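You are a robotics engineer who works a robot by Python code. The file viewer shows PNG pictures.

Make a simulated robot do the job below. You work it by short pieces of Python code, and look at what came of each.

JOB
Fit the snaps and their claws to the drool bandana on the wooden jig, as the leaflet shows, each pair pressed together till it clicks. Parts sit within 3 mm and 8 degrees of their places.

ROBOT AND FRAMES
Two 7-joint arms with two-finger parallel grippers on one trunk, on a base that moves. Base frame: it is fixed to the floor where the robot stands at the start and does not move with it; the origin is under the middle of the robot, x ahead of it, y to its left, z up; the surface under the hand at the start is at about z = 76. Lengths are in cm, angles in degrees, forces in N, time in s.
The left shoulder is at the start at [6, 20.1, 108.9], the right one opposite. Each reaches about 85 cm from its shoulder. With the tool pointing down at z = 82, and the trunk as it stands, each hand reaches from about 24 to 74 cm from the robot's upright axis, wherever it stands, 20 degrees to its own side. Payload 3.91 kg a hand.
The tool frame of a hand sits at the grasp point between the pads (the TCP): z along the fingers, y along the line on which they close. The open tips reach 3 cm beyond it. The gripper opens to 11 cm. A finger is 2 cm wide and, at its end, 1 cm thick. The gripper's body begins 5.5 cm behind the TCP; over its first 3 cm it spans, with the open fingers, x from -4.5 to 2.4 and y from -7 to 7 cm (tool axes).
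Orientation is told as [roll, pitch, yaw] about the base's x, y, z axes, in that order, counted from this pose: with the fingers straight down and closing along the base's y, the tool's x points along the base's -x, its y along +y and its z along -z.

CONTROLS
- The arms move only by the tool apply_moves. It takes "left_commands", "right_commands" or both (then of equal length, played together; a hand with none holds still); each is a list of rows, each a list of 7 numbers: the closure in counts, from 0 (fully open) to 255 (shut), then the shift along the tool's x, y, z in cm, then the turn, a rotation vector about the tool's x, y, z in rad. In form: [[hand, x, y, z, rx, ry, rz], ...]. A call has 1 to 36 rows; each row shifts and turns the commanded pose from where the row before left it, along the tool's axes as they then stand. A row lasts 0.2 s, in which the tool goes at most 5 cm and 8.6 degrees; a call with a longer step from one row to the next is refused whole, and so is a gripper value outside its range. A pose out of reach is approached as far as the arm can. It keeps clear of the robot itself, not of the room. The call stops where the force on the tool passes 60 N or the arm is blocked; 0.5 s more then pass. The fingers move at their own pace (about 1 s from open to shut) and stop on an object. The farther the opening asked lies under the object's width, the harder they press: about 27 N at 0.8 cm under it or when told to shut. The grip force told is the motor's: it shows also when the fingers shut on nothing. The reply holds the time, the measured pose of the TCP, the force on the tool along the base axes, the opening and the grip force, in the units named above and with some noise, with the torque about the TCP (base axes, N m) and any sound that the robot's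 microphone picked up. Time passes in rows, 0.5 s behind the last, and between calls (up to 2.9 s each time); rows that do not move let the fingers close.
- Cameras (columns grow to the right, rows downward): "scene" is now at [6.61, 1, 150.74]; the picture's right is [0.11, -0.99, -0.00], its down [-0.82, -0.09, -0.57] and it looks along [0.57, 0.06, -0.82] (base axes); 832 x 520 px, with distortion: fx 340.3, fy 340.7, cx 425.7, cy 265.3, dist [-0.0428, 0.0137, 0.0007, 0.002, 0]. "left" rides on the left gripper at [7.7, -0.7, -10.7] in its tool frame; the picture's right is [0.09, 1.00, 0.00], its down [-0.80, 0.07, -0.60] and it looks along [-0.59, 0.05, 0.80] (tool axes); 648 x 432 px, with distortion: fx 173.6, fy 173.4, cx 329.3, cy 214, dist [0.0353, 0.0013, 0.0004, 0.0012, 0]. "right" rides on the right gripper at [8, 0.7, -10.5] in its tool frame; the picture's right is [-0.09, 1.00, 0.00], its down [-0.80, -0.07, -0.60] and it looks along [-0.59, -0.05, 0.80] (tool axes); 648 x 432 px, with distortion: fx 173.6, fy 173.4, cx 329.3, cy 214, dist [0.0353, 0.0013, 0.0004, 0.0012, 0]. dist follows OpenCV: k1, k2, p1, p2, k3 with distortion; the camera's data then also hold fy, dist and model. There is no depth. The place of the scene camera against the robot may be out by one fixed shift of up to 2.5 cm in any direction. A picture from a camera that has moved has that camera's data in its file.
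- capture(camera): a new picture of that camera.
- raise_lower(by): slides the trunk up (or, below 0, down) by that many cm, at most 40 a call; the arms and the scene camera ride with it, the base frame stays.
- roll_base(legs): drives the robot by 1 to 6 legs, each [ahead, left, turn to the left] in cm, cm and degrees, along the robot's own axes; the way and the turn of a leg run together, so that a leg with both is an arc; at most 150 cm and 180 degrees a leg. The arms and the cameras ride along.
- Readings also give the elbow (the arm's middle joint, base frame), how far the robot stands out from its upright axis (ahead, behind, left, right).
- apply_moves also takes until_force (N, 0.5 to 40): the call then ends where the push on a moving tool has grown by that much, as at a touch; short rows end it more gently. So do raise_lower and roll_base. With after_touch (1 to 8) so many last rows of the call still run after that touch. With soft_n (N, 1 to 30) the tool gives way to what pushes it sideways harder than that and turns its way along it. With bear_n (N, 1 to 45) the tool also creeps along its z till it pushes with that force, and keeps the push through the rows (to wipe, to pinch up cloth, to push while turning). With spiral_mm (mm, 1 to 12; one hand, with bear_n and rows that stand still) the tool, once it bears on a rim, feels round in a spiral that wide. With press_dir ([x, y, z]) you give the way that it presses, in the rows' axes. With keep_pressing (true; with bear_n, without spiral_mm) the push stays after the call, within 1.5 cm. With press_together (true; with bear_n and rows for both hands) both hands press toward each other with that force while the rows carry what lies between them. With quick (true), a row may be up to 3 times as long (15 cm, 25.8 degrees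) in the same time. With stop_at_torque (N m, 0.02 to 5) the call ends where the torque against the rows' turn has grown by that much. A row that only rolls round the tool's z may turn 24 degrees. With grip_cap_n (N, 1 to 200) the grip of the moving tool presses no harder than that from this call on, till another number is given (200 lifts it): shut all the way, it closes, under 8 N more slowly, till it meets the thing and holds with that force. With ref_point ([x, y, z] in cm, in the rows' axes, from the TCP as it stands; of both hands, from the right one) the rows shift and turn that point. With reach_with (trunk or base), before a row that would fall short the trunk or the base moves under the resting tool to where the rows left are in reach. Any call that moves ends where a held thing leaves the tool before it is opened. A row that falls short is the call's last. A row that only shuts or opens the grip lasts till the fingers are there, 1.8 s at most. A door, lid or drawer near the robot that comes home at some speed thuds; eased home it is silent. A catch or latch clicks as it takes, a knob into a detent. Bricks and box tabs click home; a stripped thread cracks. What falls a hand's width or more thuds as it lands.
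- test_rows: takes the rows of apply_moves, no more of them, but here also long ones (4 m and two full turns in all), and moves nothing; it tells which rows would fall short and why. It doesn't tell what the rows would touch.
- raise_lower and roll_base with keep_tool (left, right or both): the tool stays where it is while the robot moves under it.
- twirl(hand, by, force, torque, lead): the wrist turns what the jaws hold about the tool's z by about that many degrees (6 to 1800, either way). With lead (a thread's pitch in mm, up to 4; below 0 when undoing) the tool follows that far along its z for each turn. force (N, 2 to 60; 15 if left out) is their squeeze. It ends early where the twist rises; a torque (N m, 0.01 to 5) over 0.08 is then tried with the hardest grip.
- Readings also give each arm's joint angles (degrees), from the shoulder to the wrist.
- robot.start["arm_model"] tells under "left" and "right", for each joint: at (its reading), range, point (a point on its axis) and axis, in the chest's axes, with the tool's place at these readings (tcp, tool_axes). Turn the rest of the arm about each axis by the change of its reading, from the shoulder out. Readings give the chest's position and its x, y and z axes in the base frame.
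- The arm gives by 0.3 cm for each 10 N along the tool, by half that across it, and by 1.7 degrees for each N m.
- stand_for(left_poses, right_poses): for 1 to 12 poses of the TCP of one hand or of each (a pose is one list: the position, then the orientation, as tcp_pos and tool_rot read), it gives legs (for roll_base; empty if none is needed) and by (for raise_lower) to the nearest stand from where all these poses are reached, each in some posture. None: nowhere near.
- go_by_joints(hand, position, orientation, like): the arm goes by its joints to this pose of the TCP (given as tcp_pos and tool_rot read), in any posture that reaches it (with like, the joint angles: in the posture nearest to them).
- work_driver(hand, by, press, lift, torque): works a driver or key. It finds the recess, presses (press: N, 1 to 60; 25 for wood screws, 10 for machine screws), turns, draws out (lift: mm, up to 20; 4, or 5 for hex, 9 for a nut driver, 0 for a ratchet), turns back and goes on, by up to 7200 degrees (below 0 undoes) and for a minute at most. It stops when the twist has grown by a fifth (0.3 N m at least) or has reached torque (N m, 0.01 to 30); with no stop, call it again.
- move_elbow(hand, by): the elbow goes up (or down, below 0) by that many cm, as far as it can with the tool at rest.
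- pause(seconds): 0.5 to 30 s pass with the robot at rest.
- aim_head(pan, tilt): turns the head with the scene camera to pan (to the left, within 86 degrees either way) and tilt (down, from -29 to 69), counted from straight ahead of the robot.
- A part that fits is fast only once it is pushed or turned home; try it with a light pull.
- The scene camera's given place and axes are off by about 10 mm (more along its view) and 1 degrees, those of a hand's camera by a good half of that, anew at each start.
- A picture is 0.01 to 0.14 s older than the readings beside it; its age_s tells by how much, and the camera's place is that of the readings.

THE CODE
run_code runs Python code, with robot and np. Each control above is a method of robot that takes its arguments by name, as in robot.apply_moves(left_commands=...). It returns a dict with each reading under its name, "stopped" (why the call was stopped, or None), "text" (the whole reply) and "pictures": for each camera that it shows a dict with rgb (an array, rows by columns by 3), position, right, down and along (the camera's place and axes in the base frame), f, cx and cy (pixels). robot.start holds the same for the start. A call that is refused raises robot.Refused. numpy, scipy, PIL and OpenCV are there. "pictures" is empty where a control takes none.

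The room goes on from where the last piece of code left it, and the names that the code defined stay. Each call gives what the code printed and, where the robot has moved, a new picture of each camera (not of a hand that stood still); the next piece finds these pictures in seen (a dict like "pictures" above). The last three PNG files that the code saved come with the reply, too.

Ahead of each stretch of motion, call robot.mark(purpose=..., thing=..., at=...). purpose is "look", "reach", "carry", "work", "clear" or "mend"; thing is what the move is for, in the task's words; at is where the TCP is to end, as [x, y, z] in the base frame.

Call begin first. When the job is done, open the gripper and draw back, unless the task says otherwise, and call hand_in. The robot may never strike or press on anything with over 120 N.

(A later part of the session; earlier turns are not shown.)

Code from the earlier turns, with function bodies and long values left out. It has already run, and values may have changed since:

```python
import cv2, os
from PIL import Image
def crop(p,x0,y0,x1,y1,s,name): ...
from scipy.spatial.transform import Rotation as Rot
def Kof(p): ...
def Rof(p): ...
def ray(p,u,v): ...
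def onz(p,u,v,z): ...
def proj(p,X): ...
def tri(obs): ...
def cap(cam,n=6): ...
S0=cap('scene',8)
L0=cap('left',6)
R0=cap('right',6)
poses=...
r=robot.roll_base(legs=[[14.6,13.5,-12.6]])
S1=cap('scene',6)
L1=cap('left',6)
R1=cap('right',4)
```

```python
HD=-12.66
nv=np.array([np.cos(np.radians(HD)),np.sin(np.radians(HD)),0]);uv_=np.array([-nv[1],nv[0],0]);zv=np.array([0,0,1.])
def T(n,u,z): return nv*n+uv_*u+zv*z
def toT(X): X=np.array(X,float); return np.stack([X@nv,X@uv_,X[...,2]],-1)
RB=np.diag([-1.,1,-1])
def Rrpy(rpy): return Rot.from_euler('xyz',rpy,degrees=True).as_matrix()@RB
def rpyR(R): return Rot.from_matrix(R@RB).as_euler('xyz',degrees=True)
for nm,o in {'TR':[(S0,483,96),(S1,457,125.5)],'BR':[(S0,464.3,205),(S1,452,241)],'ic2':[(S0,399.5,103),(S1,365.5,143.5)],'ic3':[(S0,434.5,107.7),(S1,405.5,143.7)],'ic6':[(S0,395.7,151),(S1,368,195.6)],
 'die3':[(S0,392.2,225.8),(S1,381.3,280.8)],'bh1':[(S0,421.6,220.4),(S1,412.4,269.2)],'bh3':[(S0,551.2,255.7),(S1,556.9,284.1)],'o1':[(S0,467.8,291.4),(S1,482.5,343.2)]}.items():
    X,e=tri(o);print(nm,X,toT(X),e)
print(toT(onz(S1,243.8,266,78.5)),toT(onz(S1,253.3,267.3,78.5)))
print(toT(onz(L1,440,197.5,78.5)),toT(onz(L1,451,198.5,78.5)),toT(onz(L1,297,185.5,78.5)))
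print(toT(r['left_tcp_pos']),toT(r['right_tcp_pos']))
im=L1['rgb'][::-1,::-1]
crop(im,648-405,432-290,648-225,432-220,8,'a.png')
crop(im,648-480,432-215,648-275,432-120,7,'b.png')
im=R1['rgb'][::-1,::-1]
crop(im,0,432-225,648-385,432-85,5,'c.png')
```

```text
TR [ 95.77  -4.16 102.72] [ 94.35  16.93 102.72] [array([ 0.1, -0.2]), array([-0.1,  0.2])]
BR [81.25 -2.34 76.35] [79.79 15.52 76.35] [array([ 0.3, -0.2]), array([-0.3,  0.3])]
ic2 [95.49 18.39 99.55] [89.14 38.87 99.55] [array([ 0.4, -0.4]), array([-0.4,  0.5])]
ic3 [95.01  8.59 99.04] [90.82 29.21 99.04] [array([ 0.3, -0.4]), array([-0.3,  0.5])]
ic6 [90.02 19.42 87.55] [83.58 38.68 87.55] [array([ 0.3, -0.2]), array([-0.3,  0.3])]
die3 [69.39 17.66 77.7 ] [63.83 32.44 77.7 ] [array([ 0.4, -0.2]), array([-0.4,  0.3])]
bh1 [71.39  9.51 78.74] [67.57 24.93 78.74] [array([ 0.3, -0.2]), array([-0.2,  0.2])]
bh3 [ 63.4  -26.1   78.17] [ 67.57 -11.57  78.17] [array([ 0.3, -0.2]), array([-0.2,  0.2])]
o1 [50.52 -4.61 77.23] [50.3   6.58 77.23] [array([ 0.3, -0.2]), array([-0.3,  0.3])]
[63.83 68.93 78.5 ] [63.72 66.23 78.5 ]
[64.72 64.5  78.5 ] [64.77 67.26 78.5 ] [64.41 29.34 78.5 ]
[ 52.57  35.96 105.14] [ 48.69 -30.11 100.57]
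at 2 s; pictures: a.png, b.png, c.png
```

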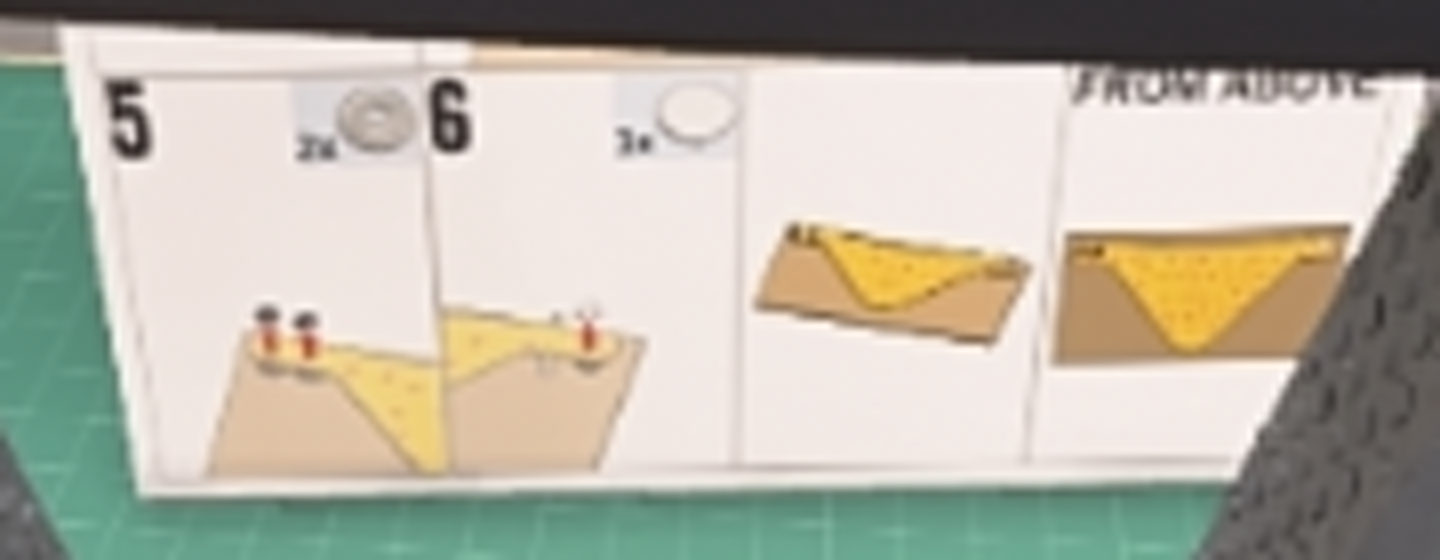

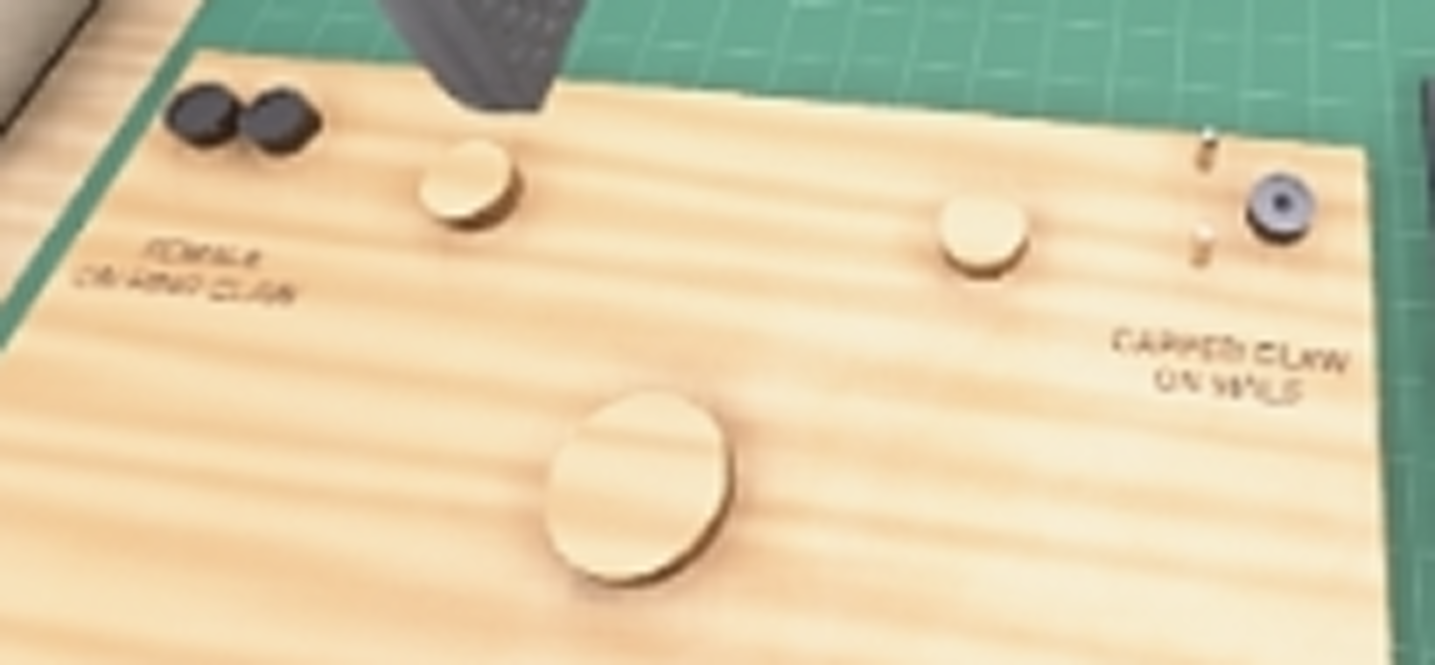

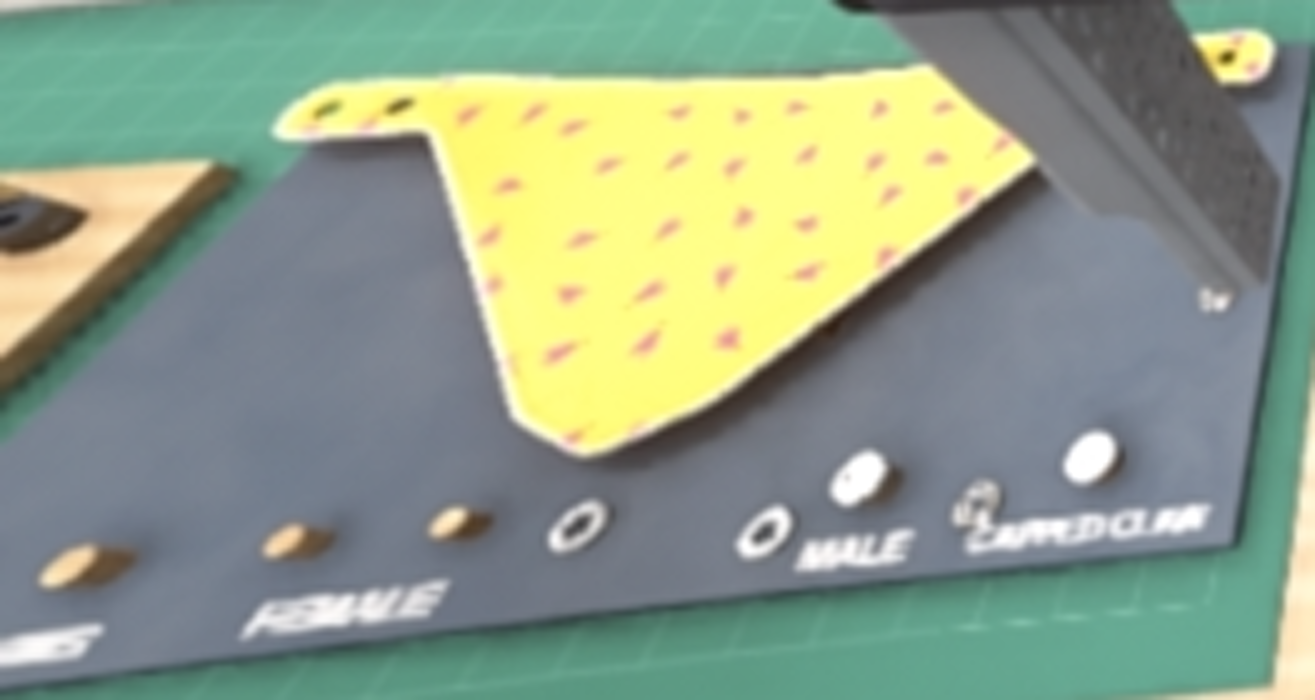

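```python
for nm,(u,v) in {'baseFR':(484,190),'baseBR':(436,262)}.items():
    print(nm,[toT(onz(L1,u,v,z)) for z in (76,80,84)])
for nm,(u,v) in {'wheel c':(524,304),'wheel near':(503,285),'pillar':(488,227),'pillar2':(462,255)}.items():
    print(nm,[toT(onz(L1,u,v,z)) for z in (84,92,96,100)])
for nm,(u,v) in {'wheel':(257,108),'topBR':(258,88),'topFR':(243,104)}.items():
    print(nm,[toT(onz(S0,u,v,z)) for z in (92,96,100,104)])
for nm,(u,v) in {'baseFR':(211,273),'baseBR':(241,225)}.items():
    print(nm,[toT(onz(S1,u,v,z)) for z in (76,80,84)])
crop(L1,420,170,648,432,4,'a.png')

CMD={'left':[np.array(r['left_tcp_pos'],float),Rrpy(r['left_tool_rot']),0],'right':[np.array(r['right_tcp_pos'],float),Rrpy(r['right_tool_rot']),0]}
def RT(yaw,pitch=0,roll=0): return Rrpy([roll,pitch,HD+yaw])
def rows_from(p0,R0,seq):
    rows=[];p=p0;R=R0
    for (q,Q,g) in seq:
        rows.append([float(g)]+list(map(float,R.T@(q-p)))+list(map(float,Rot.from_matrix(R.T@Q).as_rotvec())));p=q;R=Q
    return rows
def path(hand,pts,R1=None,g=None,step=3.5,dang=7.0,nmin=1,ease=True,start=None,rspan=(0,1),rad=3.0):
    p0,R0,g0=start or CMD[hand]
    R1=R0 if R1 is None else R1; g=g0 if g is None else g
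    W=[p0]+[np.array(x,float) for x in pts]
    D=[W[0]]
    for i in range(1,len(W)-1):
        a,b,c=W[i-1],W[i],W[i+1]
        la,lc=np.linalg.norm(a-b),np.linalg.norm(c-b)
        A=b+(a-b)/la*min(rad,la*.5);C=b+(c-b)/lc*min(rad,lc*.5)
        D+=[(1-t)**2*A+2*t*(1-t)*b+t*t*C for t in np.linspace(0,1,12)]
    D.append(W[-1]);D=np.array(D)
    s=np.r_[0,np.cumsum(np.linalg.norm(np.diff(D,axis=0),axis=1)+1e-9)]
    rv=Rot.from_matrix(R0.T@R1).as_rotvec()
    for n in range(nmin,200):
        if ease and n>2:
            w=np.minimum(np.minimum(np.arange(n)+.7,n-np.arange(n)-.3),3.0)
        else: w=np.ones(n)
        f=np.cumsum(w)/w.sum()
        fr=np.clip((f-rspan[0])/(rspan[1]-rspan[0]),0,1)
        if np.diff(np.r_[0,f]).max()*s[-1]<=step and np.degrees(np.linalg.norm(rv))*np.diff(np.r_[0,fr]).max()<=dang: break
    return [(np.array([np.interp(a*s[-1],s,D[:,k]) for k in range(3)]),R0@Rot.from_rotvec(rv*b).as_matrix(),g) for a,b in zip(f,fr)]
for yaw in (90,-90,0,60):
    seq=[(T(50,-8.5,84),RT(yaw),200),(T(50,-8.5,79.5),RT(yaw),200),(T(57,-15,79.5),RT(yaw),200),(T(55,20,86),RT(yaw),200),(T(64.7,67.3,82),RT(yaw),200)]
    print(yaw,robot.test_rows(left_commands=rows_from(*CMD['left'][:2],seq))['text'])
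```

```text
baseFR [array([63.05, 76.16, 76.  ]), array([61.21, 72.06, 80.  ]), array([59.38, 67.96, 84.  ])]
baseBR [array([91.57, 77.09, 76.  ]), array([86.88, 72.9 , 80.  ]), array([82.19, 68.71, 84.  ])]
wheel c [array([100.25, 106.73,  84.  ]), array([86.34, 88.82, 92.  ]), array([79.38, 79.87, 96.  ]), array([ 72.43,  70.92, 100.  ])]
wheel near [array([90.56, 93.18, 84.  ]), array([79.08, 78.67, 92.  ]), array([73.34, 71.41, 96.  ]), array([ 67.59,  64.16, 100.  ])]
pillar [array([68.63, 74.74, 84.  ]), array([62.64, 64.85, 92.  ]), array([59.65, 59.91, 96.  ]), array([ 56.65,  54.96, 100.  ])]
pillar2 [array([78.65, 74.13, 84.  ]), array([70.15, 64.39, 92.  ]), array([65.9 , 59.53, 96.  ]), array([ 61.65,  54.66, 100.  ])]
wheel [array([84.43, 86.52, 92.  ]), array([79.1 , 80.79, 96.  ]), array([ 73.78,  75.06, 100.  ]), array([ 68.45,  69.34, 104.  ])]
topBR [array([95.07, 93.78, 92.  ]), array([89.02, 87.56, 96.  ]), array([ 82.97,  81.34, 100.  ]), array([ 76.92,  75.12, 104.  ])]
topFR [array([85.05, 92.41, 92.  ]), array([79.68, 86.28, 96.  ]), array([ 74.31,  80.16, 100.  ]), array([ 68.94,  74.03, 104.  ])]
baseFR [array([62.17, 78.77, 76.  ]), array([59.9 , 75.41, 80.  ]), array([57.63, 72.05, 84.  ])]
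baseBR [array([79.35, 77.81, 76.  ]), array([76.16, 74.5 , 80.  ]), array([72.97, 71.19, 84.  ])]
90 every row is in reach
-90 every row is in reach
0 every row is in reach
60 every row is in reach
at 2 s; pictures: scene, a.png
```

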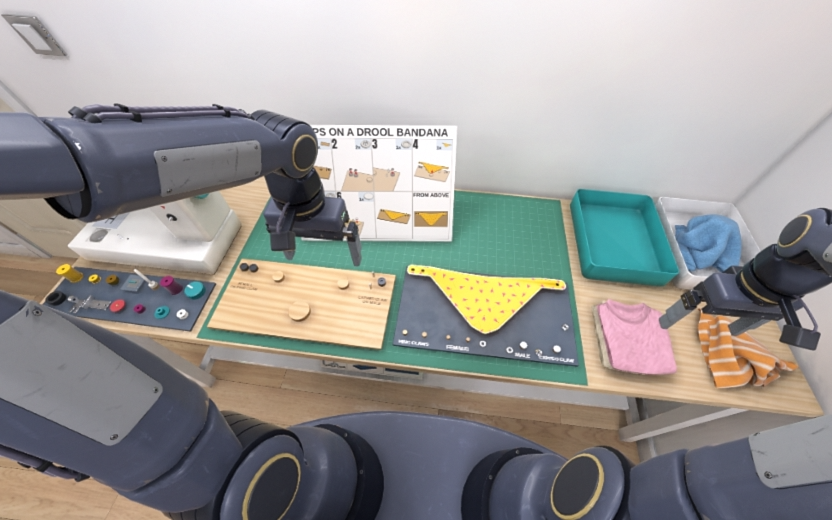

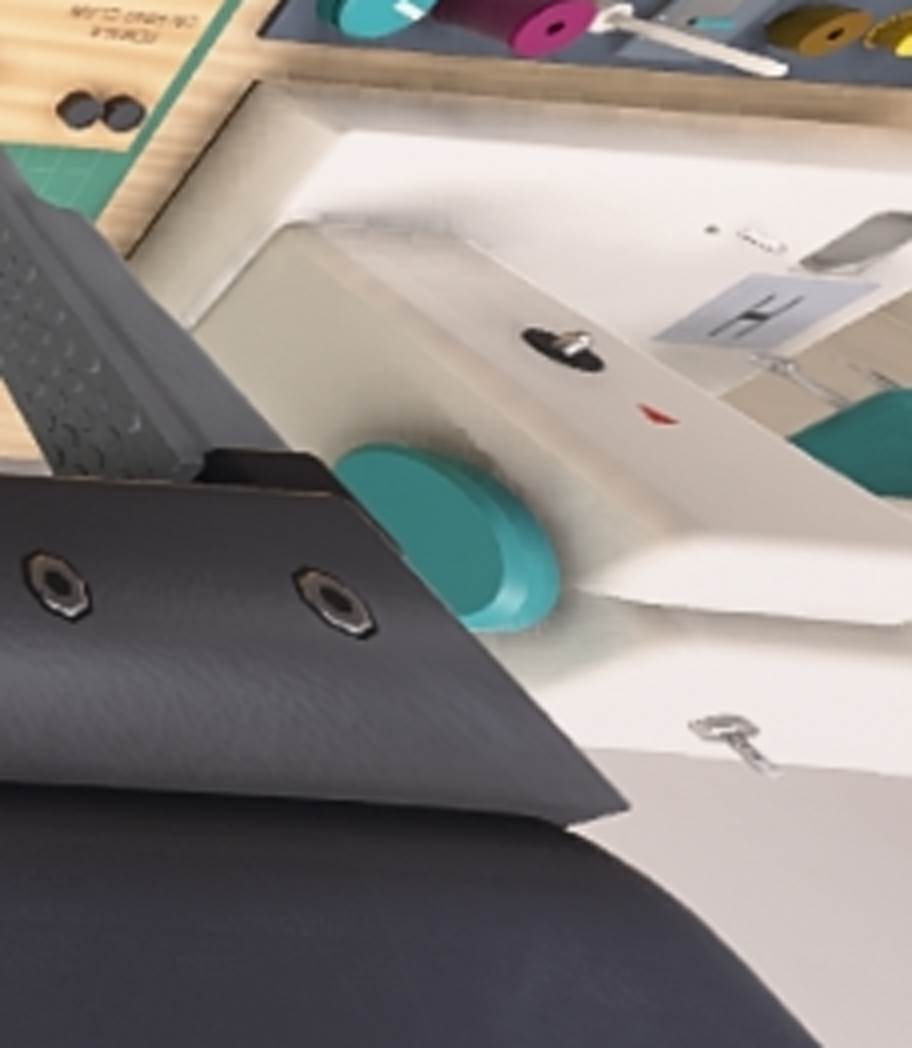

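```python
LOG=[]
def show(r,hand='left'):
    print('t',r['time'],'stopped:',r['stopped'],'|T',toT(r[hand+'_tcp_pos']),'rot',np.array(r[hand+'_tool_rot'])-[0,0,HD],'F',r[hand+'_contact_force'],'tq',r[hand+'_torque'],'gap',r[hand+'_finger_gap'],'gf',r[hand+'_gripper_force'])
    known=set(robot.start.keys())
    for k in r:
        if k not in known: print('   ',k,':',r[k])
    for l in r['text'].split('\n'):
        if l.split(':')[0] not in r: print('   >>',l)
def run(hand,seq,**kw):
    rows=rows_from(*CMD[hand][:2],seq)
    r=robot.apply_moves(**{hand+'_commands':rows},**kw)
    CMD[hand]=[seq[-1][0].copy(),seq[-1][1].copy(),seq[-1][2]]
    LOG.append(r);show(r,hand);print('   cmd T',toT(CMD[hand][0]))
    return r
tgt=T(51,1.5,85)
robot.mark(purpose="reach",thing="first ring claw",at=list(map(float,T(49.5,-8.5,79.6))))
r=run('left',path('left',[T(51.5,12,88),tgt],RT(0),195,step=4.5,rad=8))
print(r['pictures'].keys())
L2=cap('left',6)
print(toT(L2['position']))
crop(L2,180,100,480,290,5,'a.png')
```

```text
t 5.3 stopped: None |T [50.81  1.57 85.01] rot [-0.1  -0.1   0.16] F [-1.0, 0.0, -0.2] tq [-0.04, 0.01, 0.0] gap 2.63 gf 0.0
    left joints allow a turn about the tool's z of : [260.0, -160.0]
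   cmd T [51.   1.5 85. ]
dict_keys([])
[43.16  0.84 95.74]
at 5 s; pictures: scene, left, a.png
```

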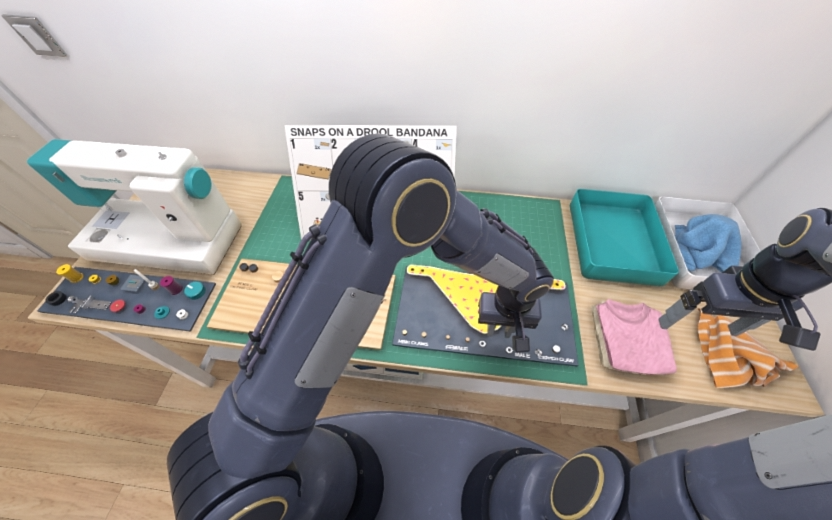

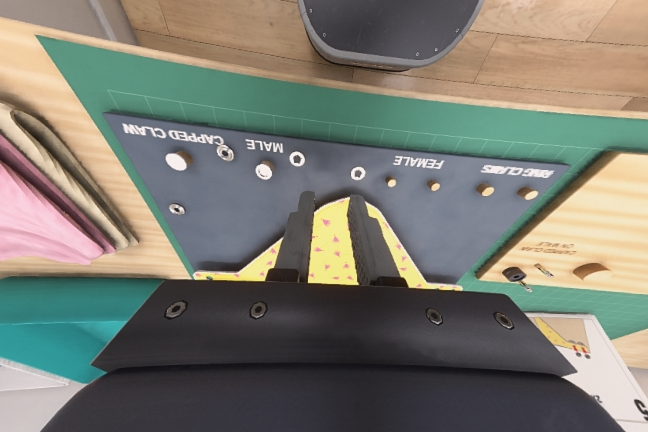

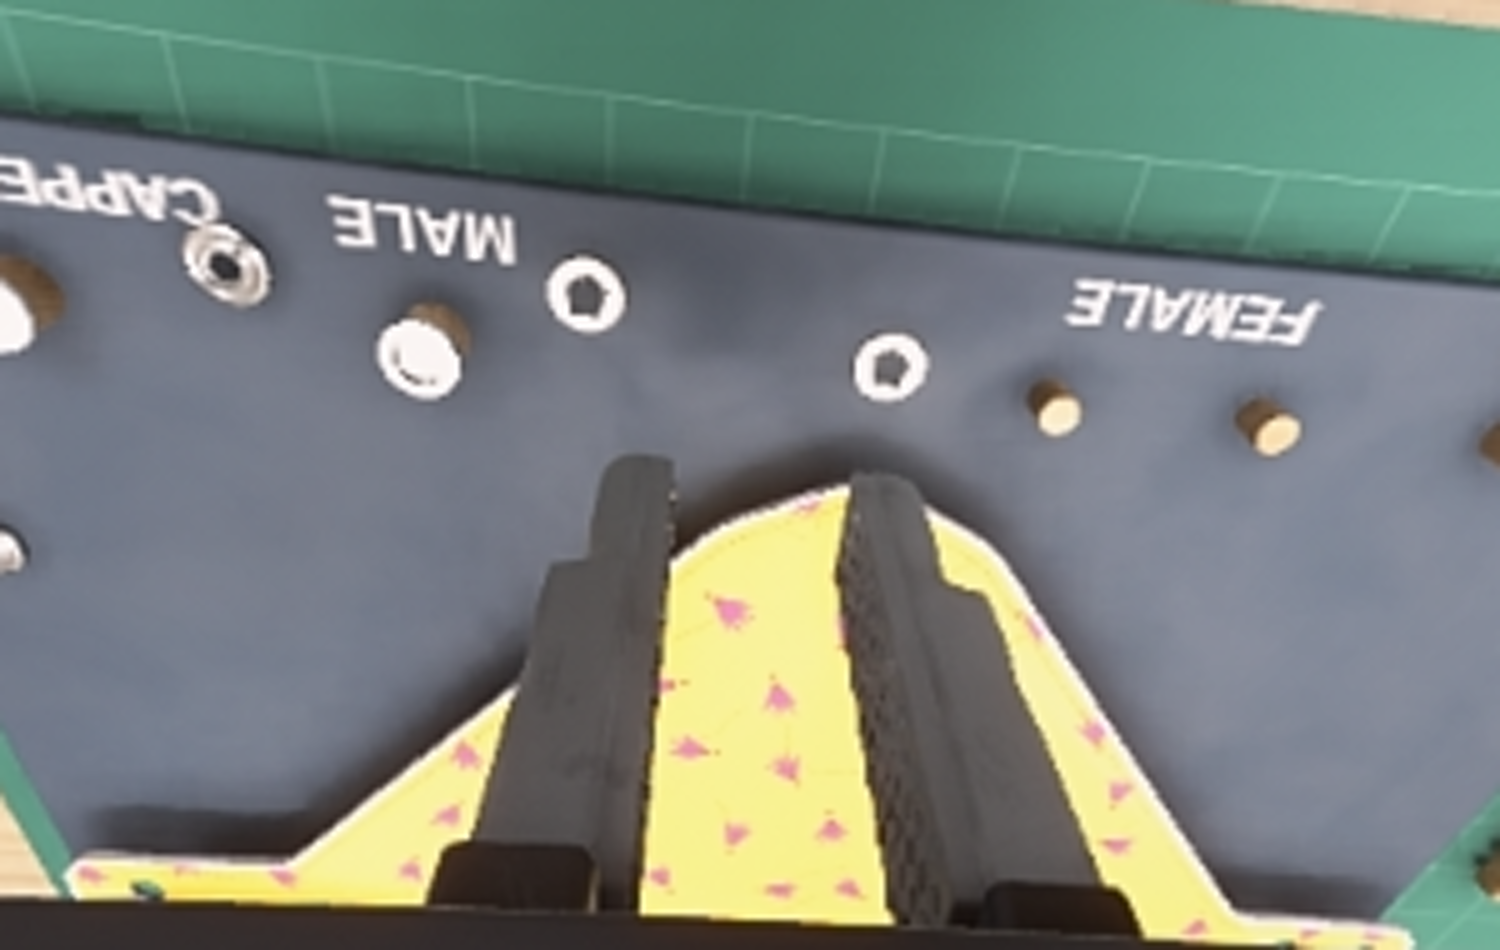

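```python
def tiles(items,name,h=16,s=14,ncol=3,gamma=1.0):
    ts=[]
    for it in items:
        p,u,v=it[:3];u=int(round(u));v=int(round(v))
        im=p.get('rgbf',p['rgb']).astype(np.float32)
        im=cv2.copyMakeBorder(im,h,h,h,h,cv2.BORDER_CONSTANT)
        c=cv2.resize(im[v:v+2*h+1,u:u+2*h+1],None,fx=s,fy=s,interpolation=cv2.INTER_CUBIC)
        c=(np.clip(c/255,0,1)**gamma*255).astype(np.uint8).copy()
        cv2.putText(c,f'{u},{v}',(4,16),0,.55,(255,0,0),2)
        m=c.shape[0]//2
        for k in range(-h,h+1):
            L=12 if k==0 else (7 if k%5==0 else 3)
            cv2.line(c,(m+k*s,c.shape[0]-1),(m+k*s,c.shape[0]-1-L),(255,0,0),1);cv2.line(c,(0,m+k*s),(L,m+k*s),(255,0,0),1)
        if len(it)>3:
            for q in np.atleast_2d(it[3]):
                cv2.circle(c,(int(round((q[0]-u+h+.5)*s-.5)),int(round((q[1]-v+h+.5)*s-.5))),1,(255,0,0),-1)
        ts.append(c)
    while len(ts)%ncol: ts.append(np.zeros_like(ts[0]))
    Image.fromarray(np.vstack([np.hstack(ts[i:i+ncol]) for i in range(0,len(ts),ncol)])).save(name)
tiles([(L2,358,173),(L2,297,158),(L2,225,153),(L2,177,209),(L2,264,171),(L2,177,161)],'a.png',gamma=1.6)
tiles([(L1,141,97),(L1,94,84),(L1,41,75),(L1,31,122),(L1,70,89),(L0,195,173)],'b.png',gamma=1.2)
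S2=cap('scene',6)
crop(S2,20,120,340,340,4,'c.png')
for nm,o in {'o1':[(L2,357.8,173.1),(L1,141,97),(L0,195.3,172.6)],'peg':[(L2,391.3,182.2),(L1,162,104),(L0,211.7,180)]}.items():
    X,e=tri(o);print(nm,toT(X),e)
```

```text
o1 [49.73  4.08 79.91] [array([-0.7,  0.1]), array([-1.8, -0.5]), array([1.5, 0.2])]
peg [50.22  7.37 80.38] [array([-0.8,  0.6]), array([-1.3, -0.8]), array([1. , 0.2])]
at 5 s; pictures: a.png, b.png, c.png
```

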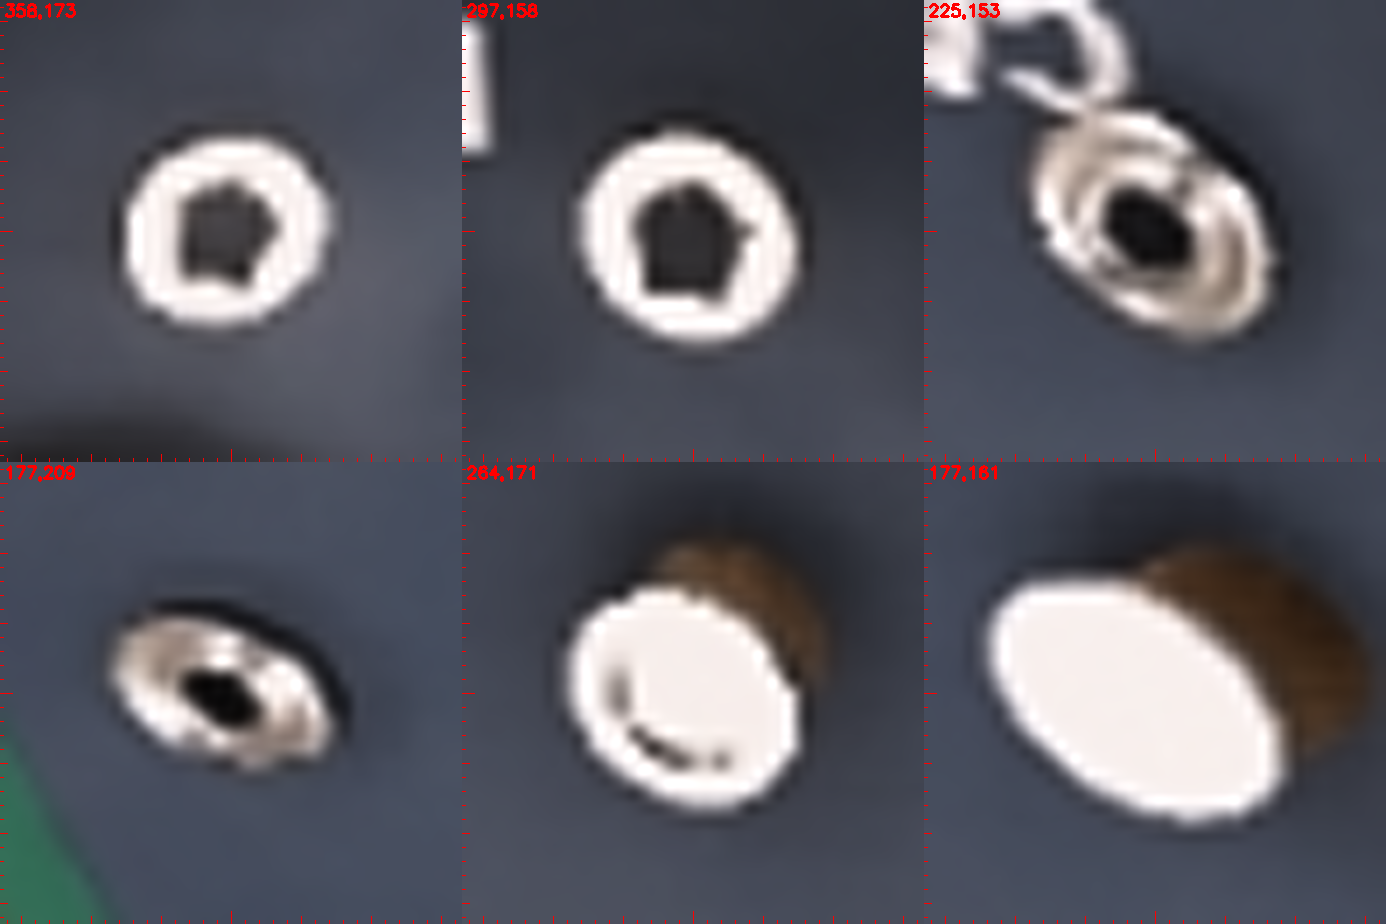

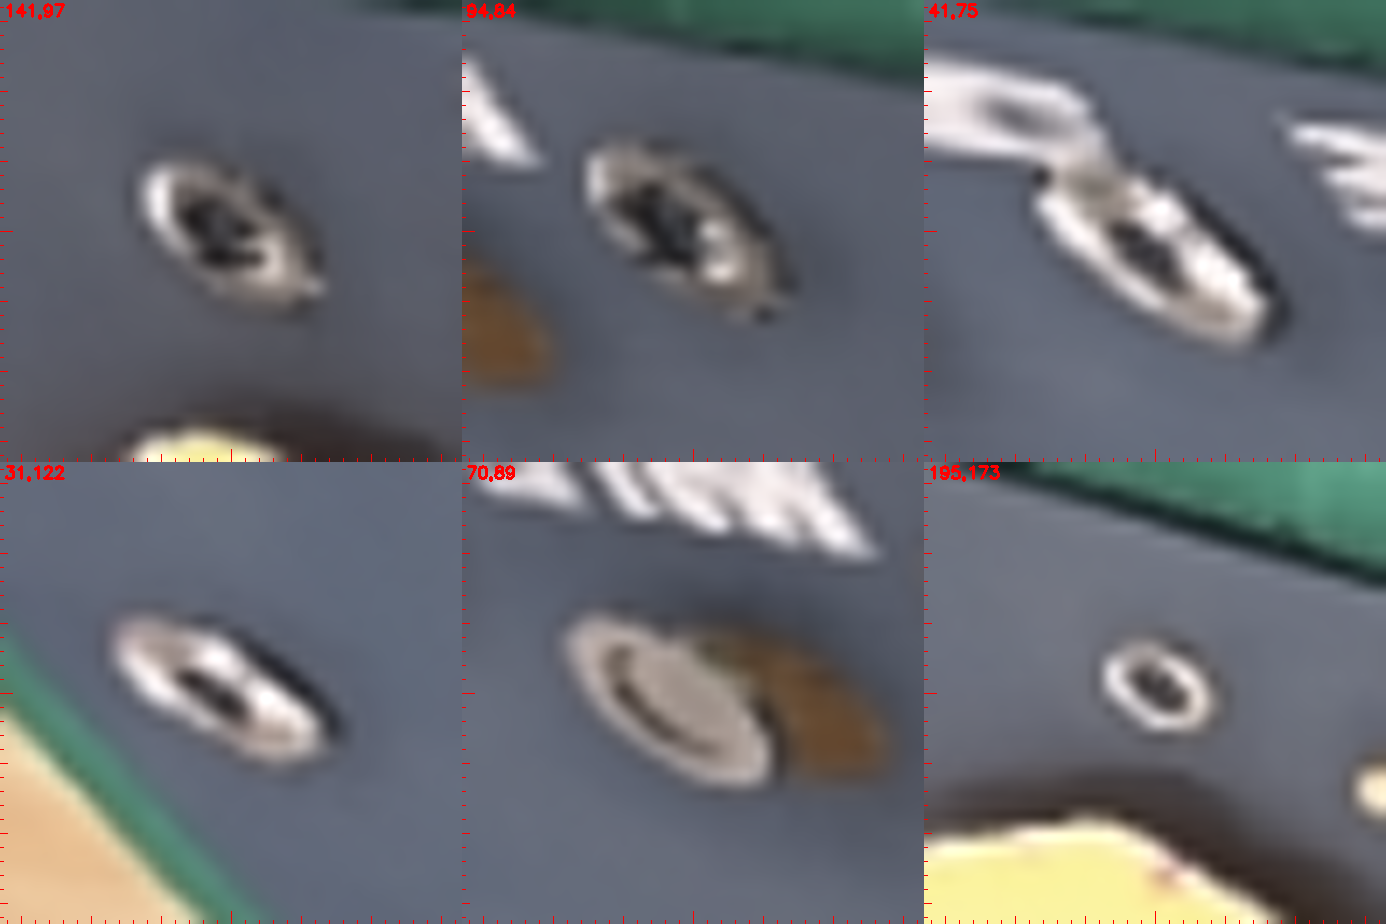

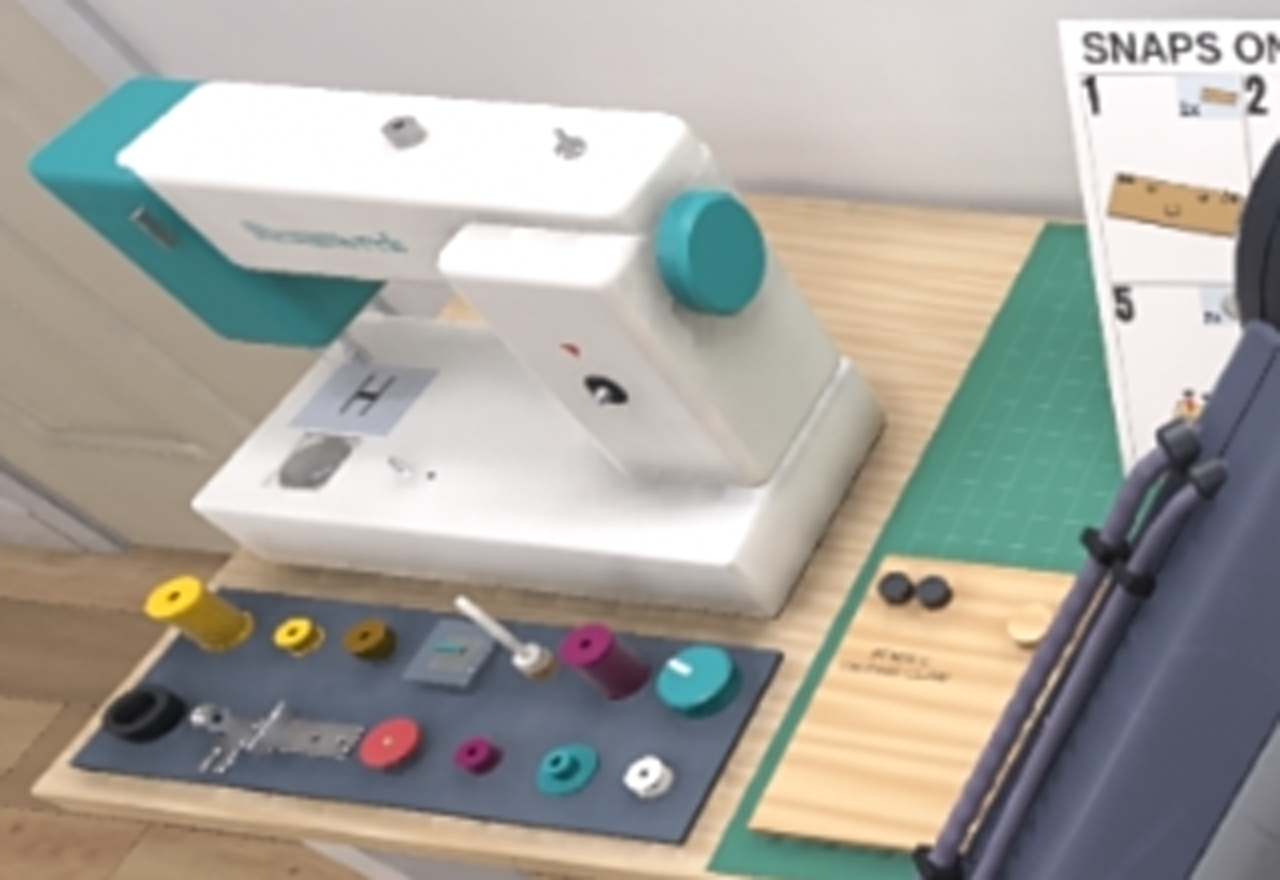

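```python
V={'S0':S0,'S1':S1,'L0':L0,'L1':L1,'L2':L2,'R0':R0,'R1':R1}
def rect(p,c,half,res,z=None):
    # top view in table frame: up = +n, left = +u
    hn,hu=(half,half) if np.isscalar(half) else half
    ns=c[0]+np.arange(round(hn/res),-round(hn/res)-1,-1)*res; us=c[1]+np.arange(round(hu/res),-round(hu/res)-1,-1)*res
    N,U=np.meshgrid(ns,us,indexing='ij')
    X=N[...,None]*nv+U[...,None]*uv_+c[2]*zv
    uv=fproj(p,X.reshape(-1,3)).reshape(N.shape+(2,)).astype(np.float32)
    return cv2.remap(p.get('rgbf',p['rgb']).astype(np.float32),uv[...,0],uv[...,1],cv2.INTER_CUBIC)
def dproj(p,Xc):
    x=Xc[...,0]/Xc[...,2];y=Xc[...,1]/Xc[...,2];k1,k2,p1,p2,k3=p['dist'];r2=x*x+y*y
    f=1+k1*r2+k2*r2*r2
    return np.stack([p['f']*(x*f+2*p1*x*y+p2*(r2+2*x*x))+p['cx'],p['fy']*(y*f+p1*(r2+2*y*y)+2*p2*x*y)+p['cy']],-1)
def fproj(p,X): return dproj(p,(np.asarray(X,float)-p['position'])@Rof(p))
def save(a,name): Image.fromarray(np.clip(a,0,255).astype(np.uint8)).save(name)
save(np.vstack([rect(V[k],(58,27,76.6),(15,48),.065) for k in ('S0','S1')]),'a.png')
save(np.vstack([rect(V[k],(58,27,76.6),(15,48),.065) for k in ('L0','L1','L2')]),'b.png')
save(np.vstack([rect(V[k],(58,27,76.6),(15,48),.065) for k in ('R0','R1')]),'c.png')
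```

```text
at 5 s; pictures: a.png, b.png, c.png
```

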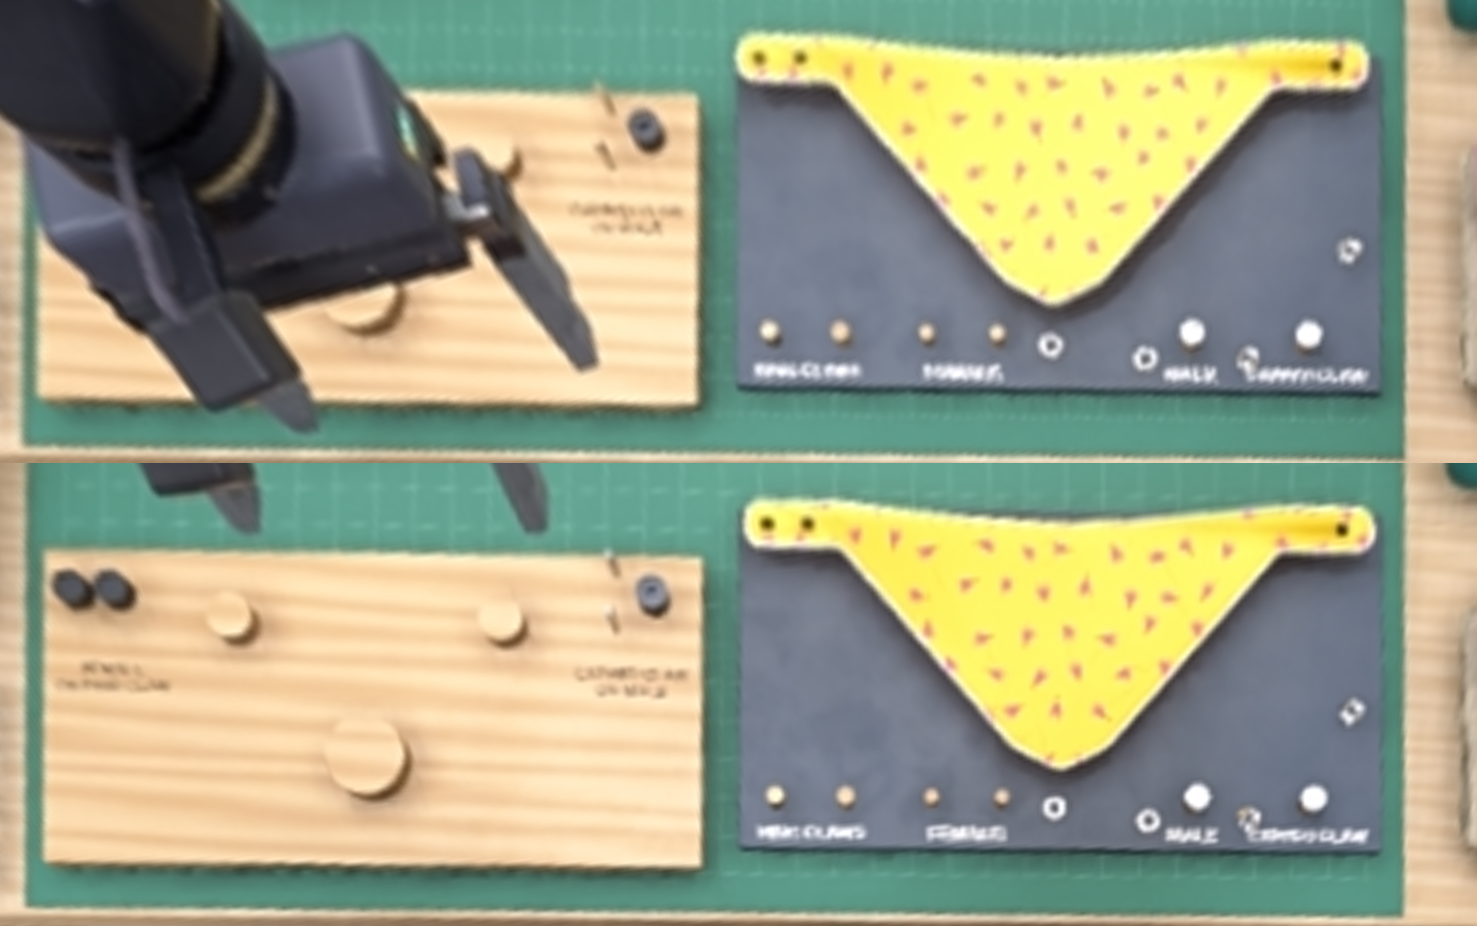

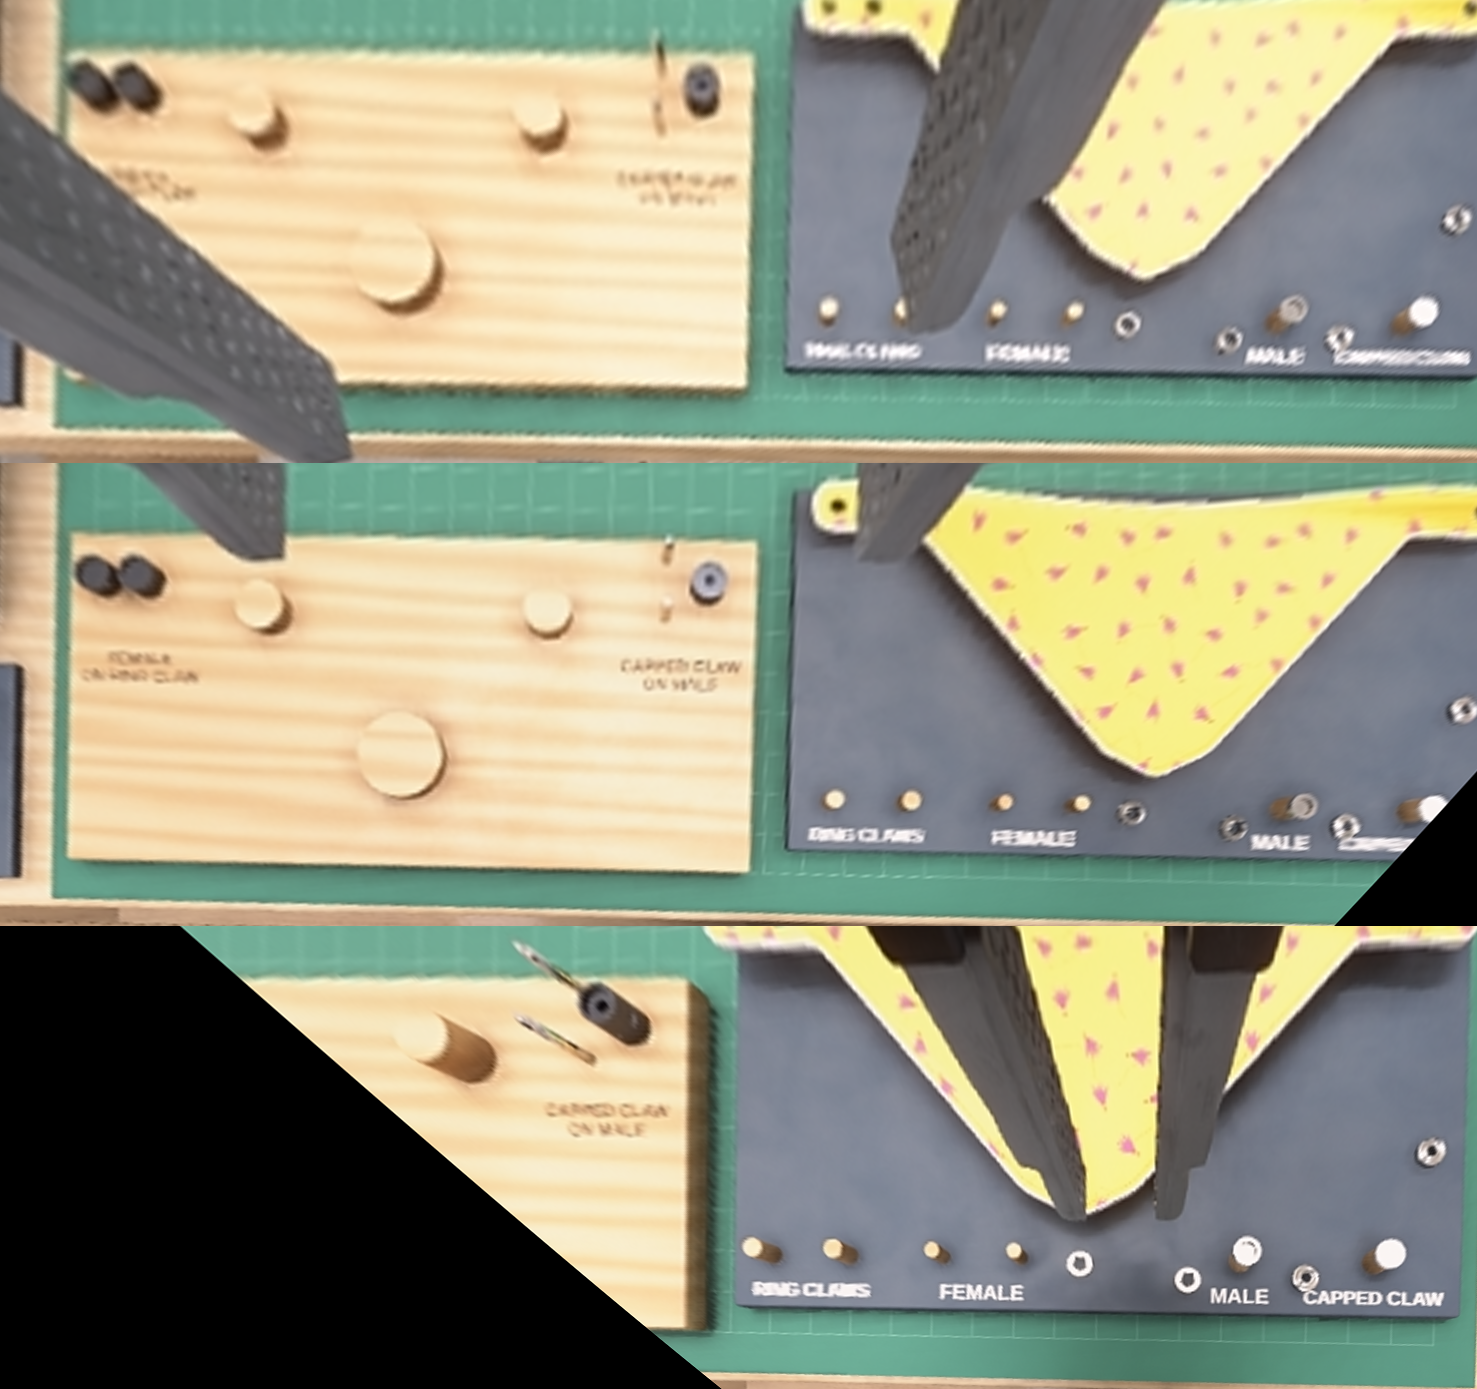

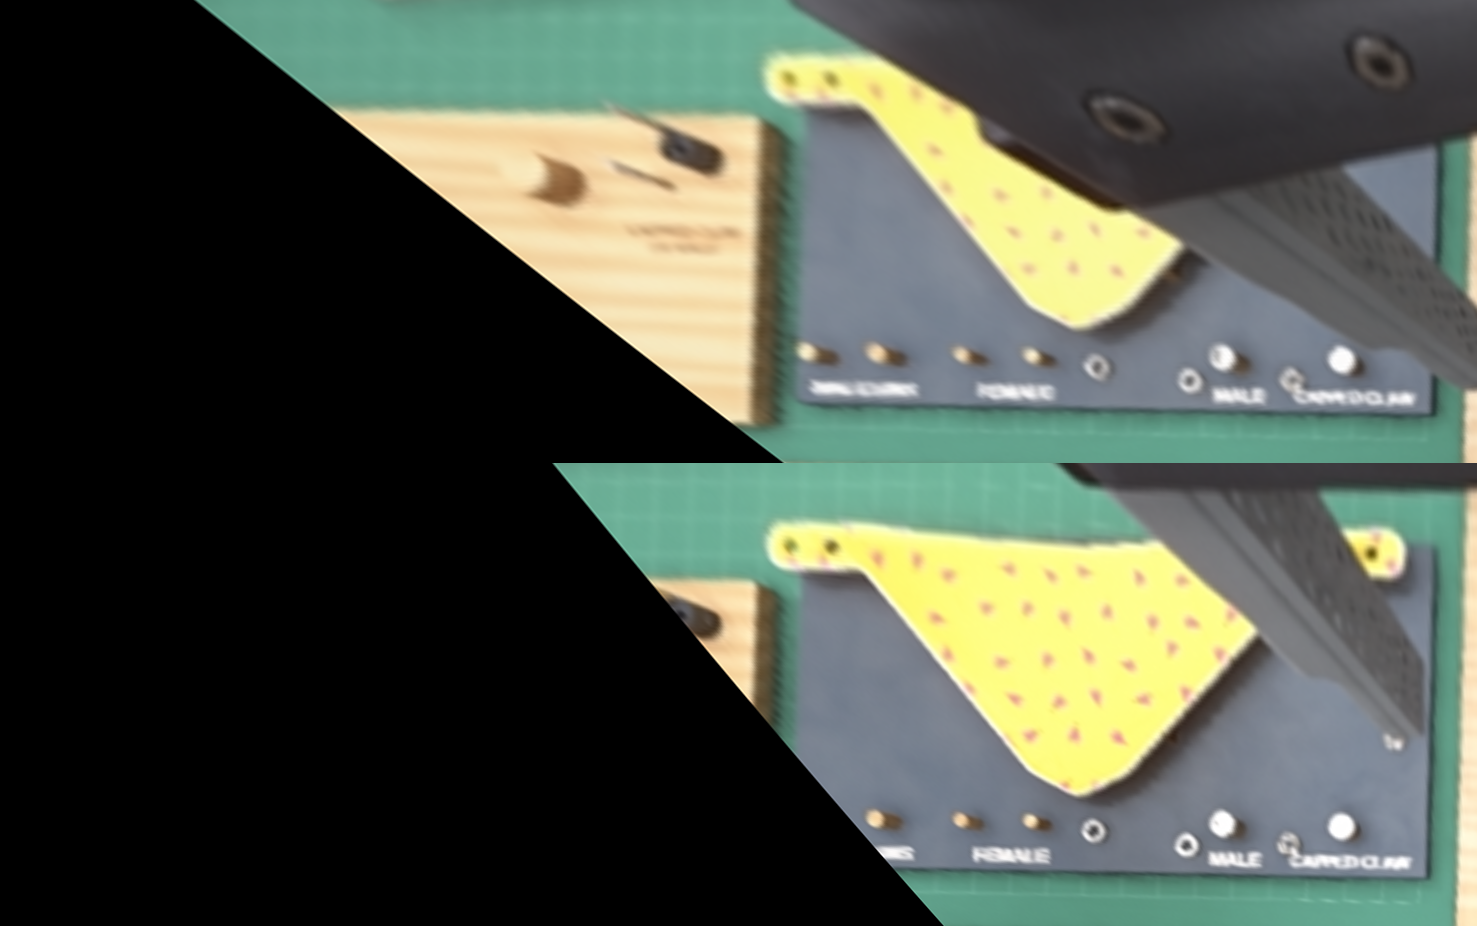

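```python
tiles([(L1,252,198),(L1,406,210),(L2,308,203),(L2,355,206),(R1,254,190),(R1,401,179)],'a.png',h=17,s=14,gamma=.7)
crop(L2,260,180,420,300,9,'b.png')
im=np.array(Image.open('b.png')).astype(float);save(255*(im/255)**.6,'b.png')
crop(L1,130,175,290,300,9,'c.png')
im=np.array(Image.open('c.png')).astype(float);save(255*(im/255)**.7,'c.png')
```

```text
at 5 s; pictures: a.png, b.png, c.png
```

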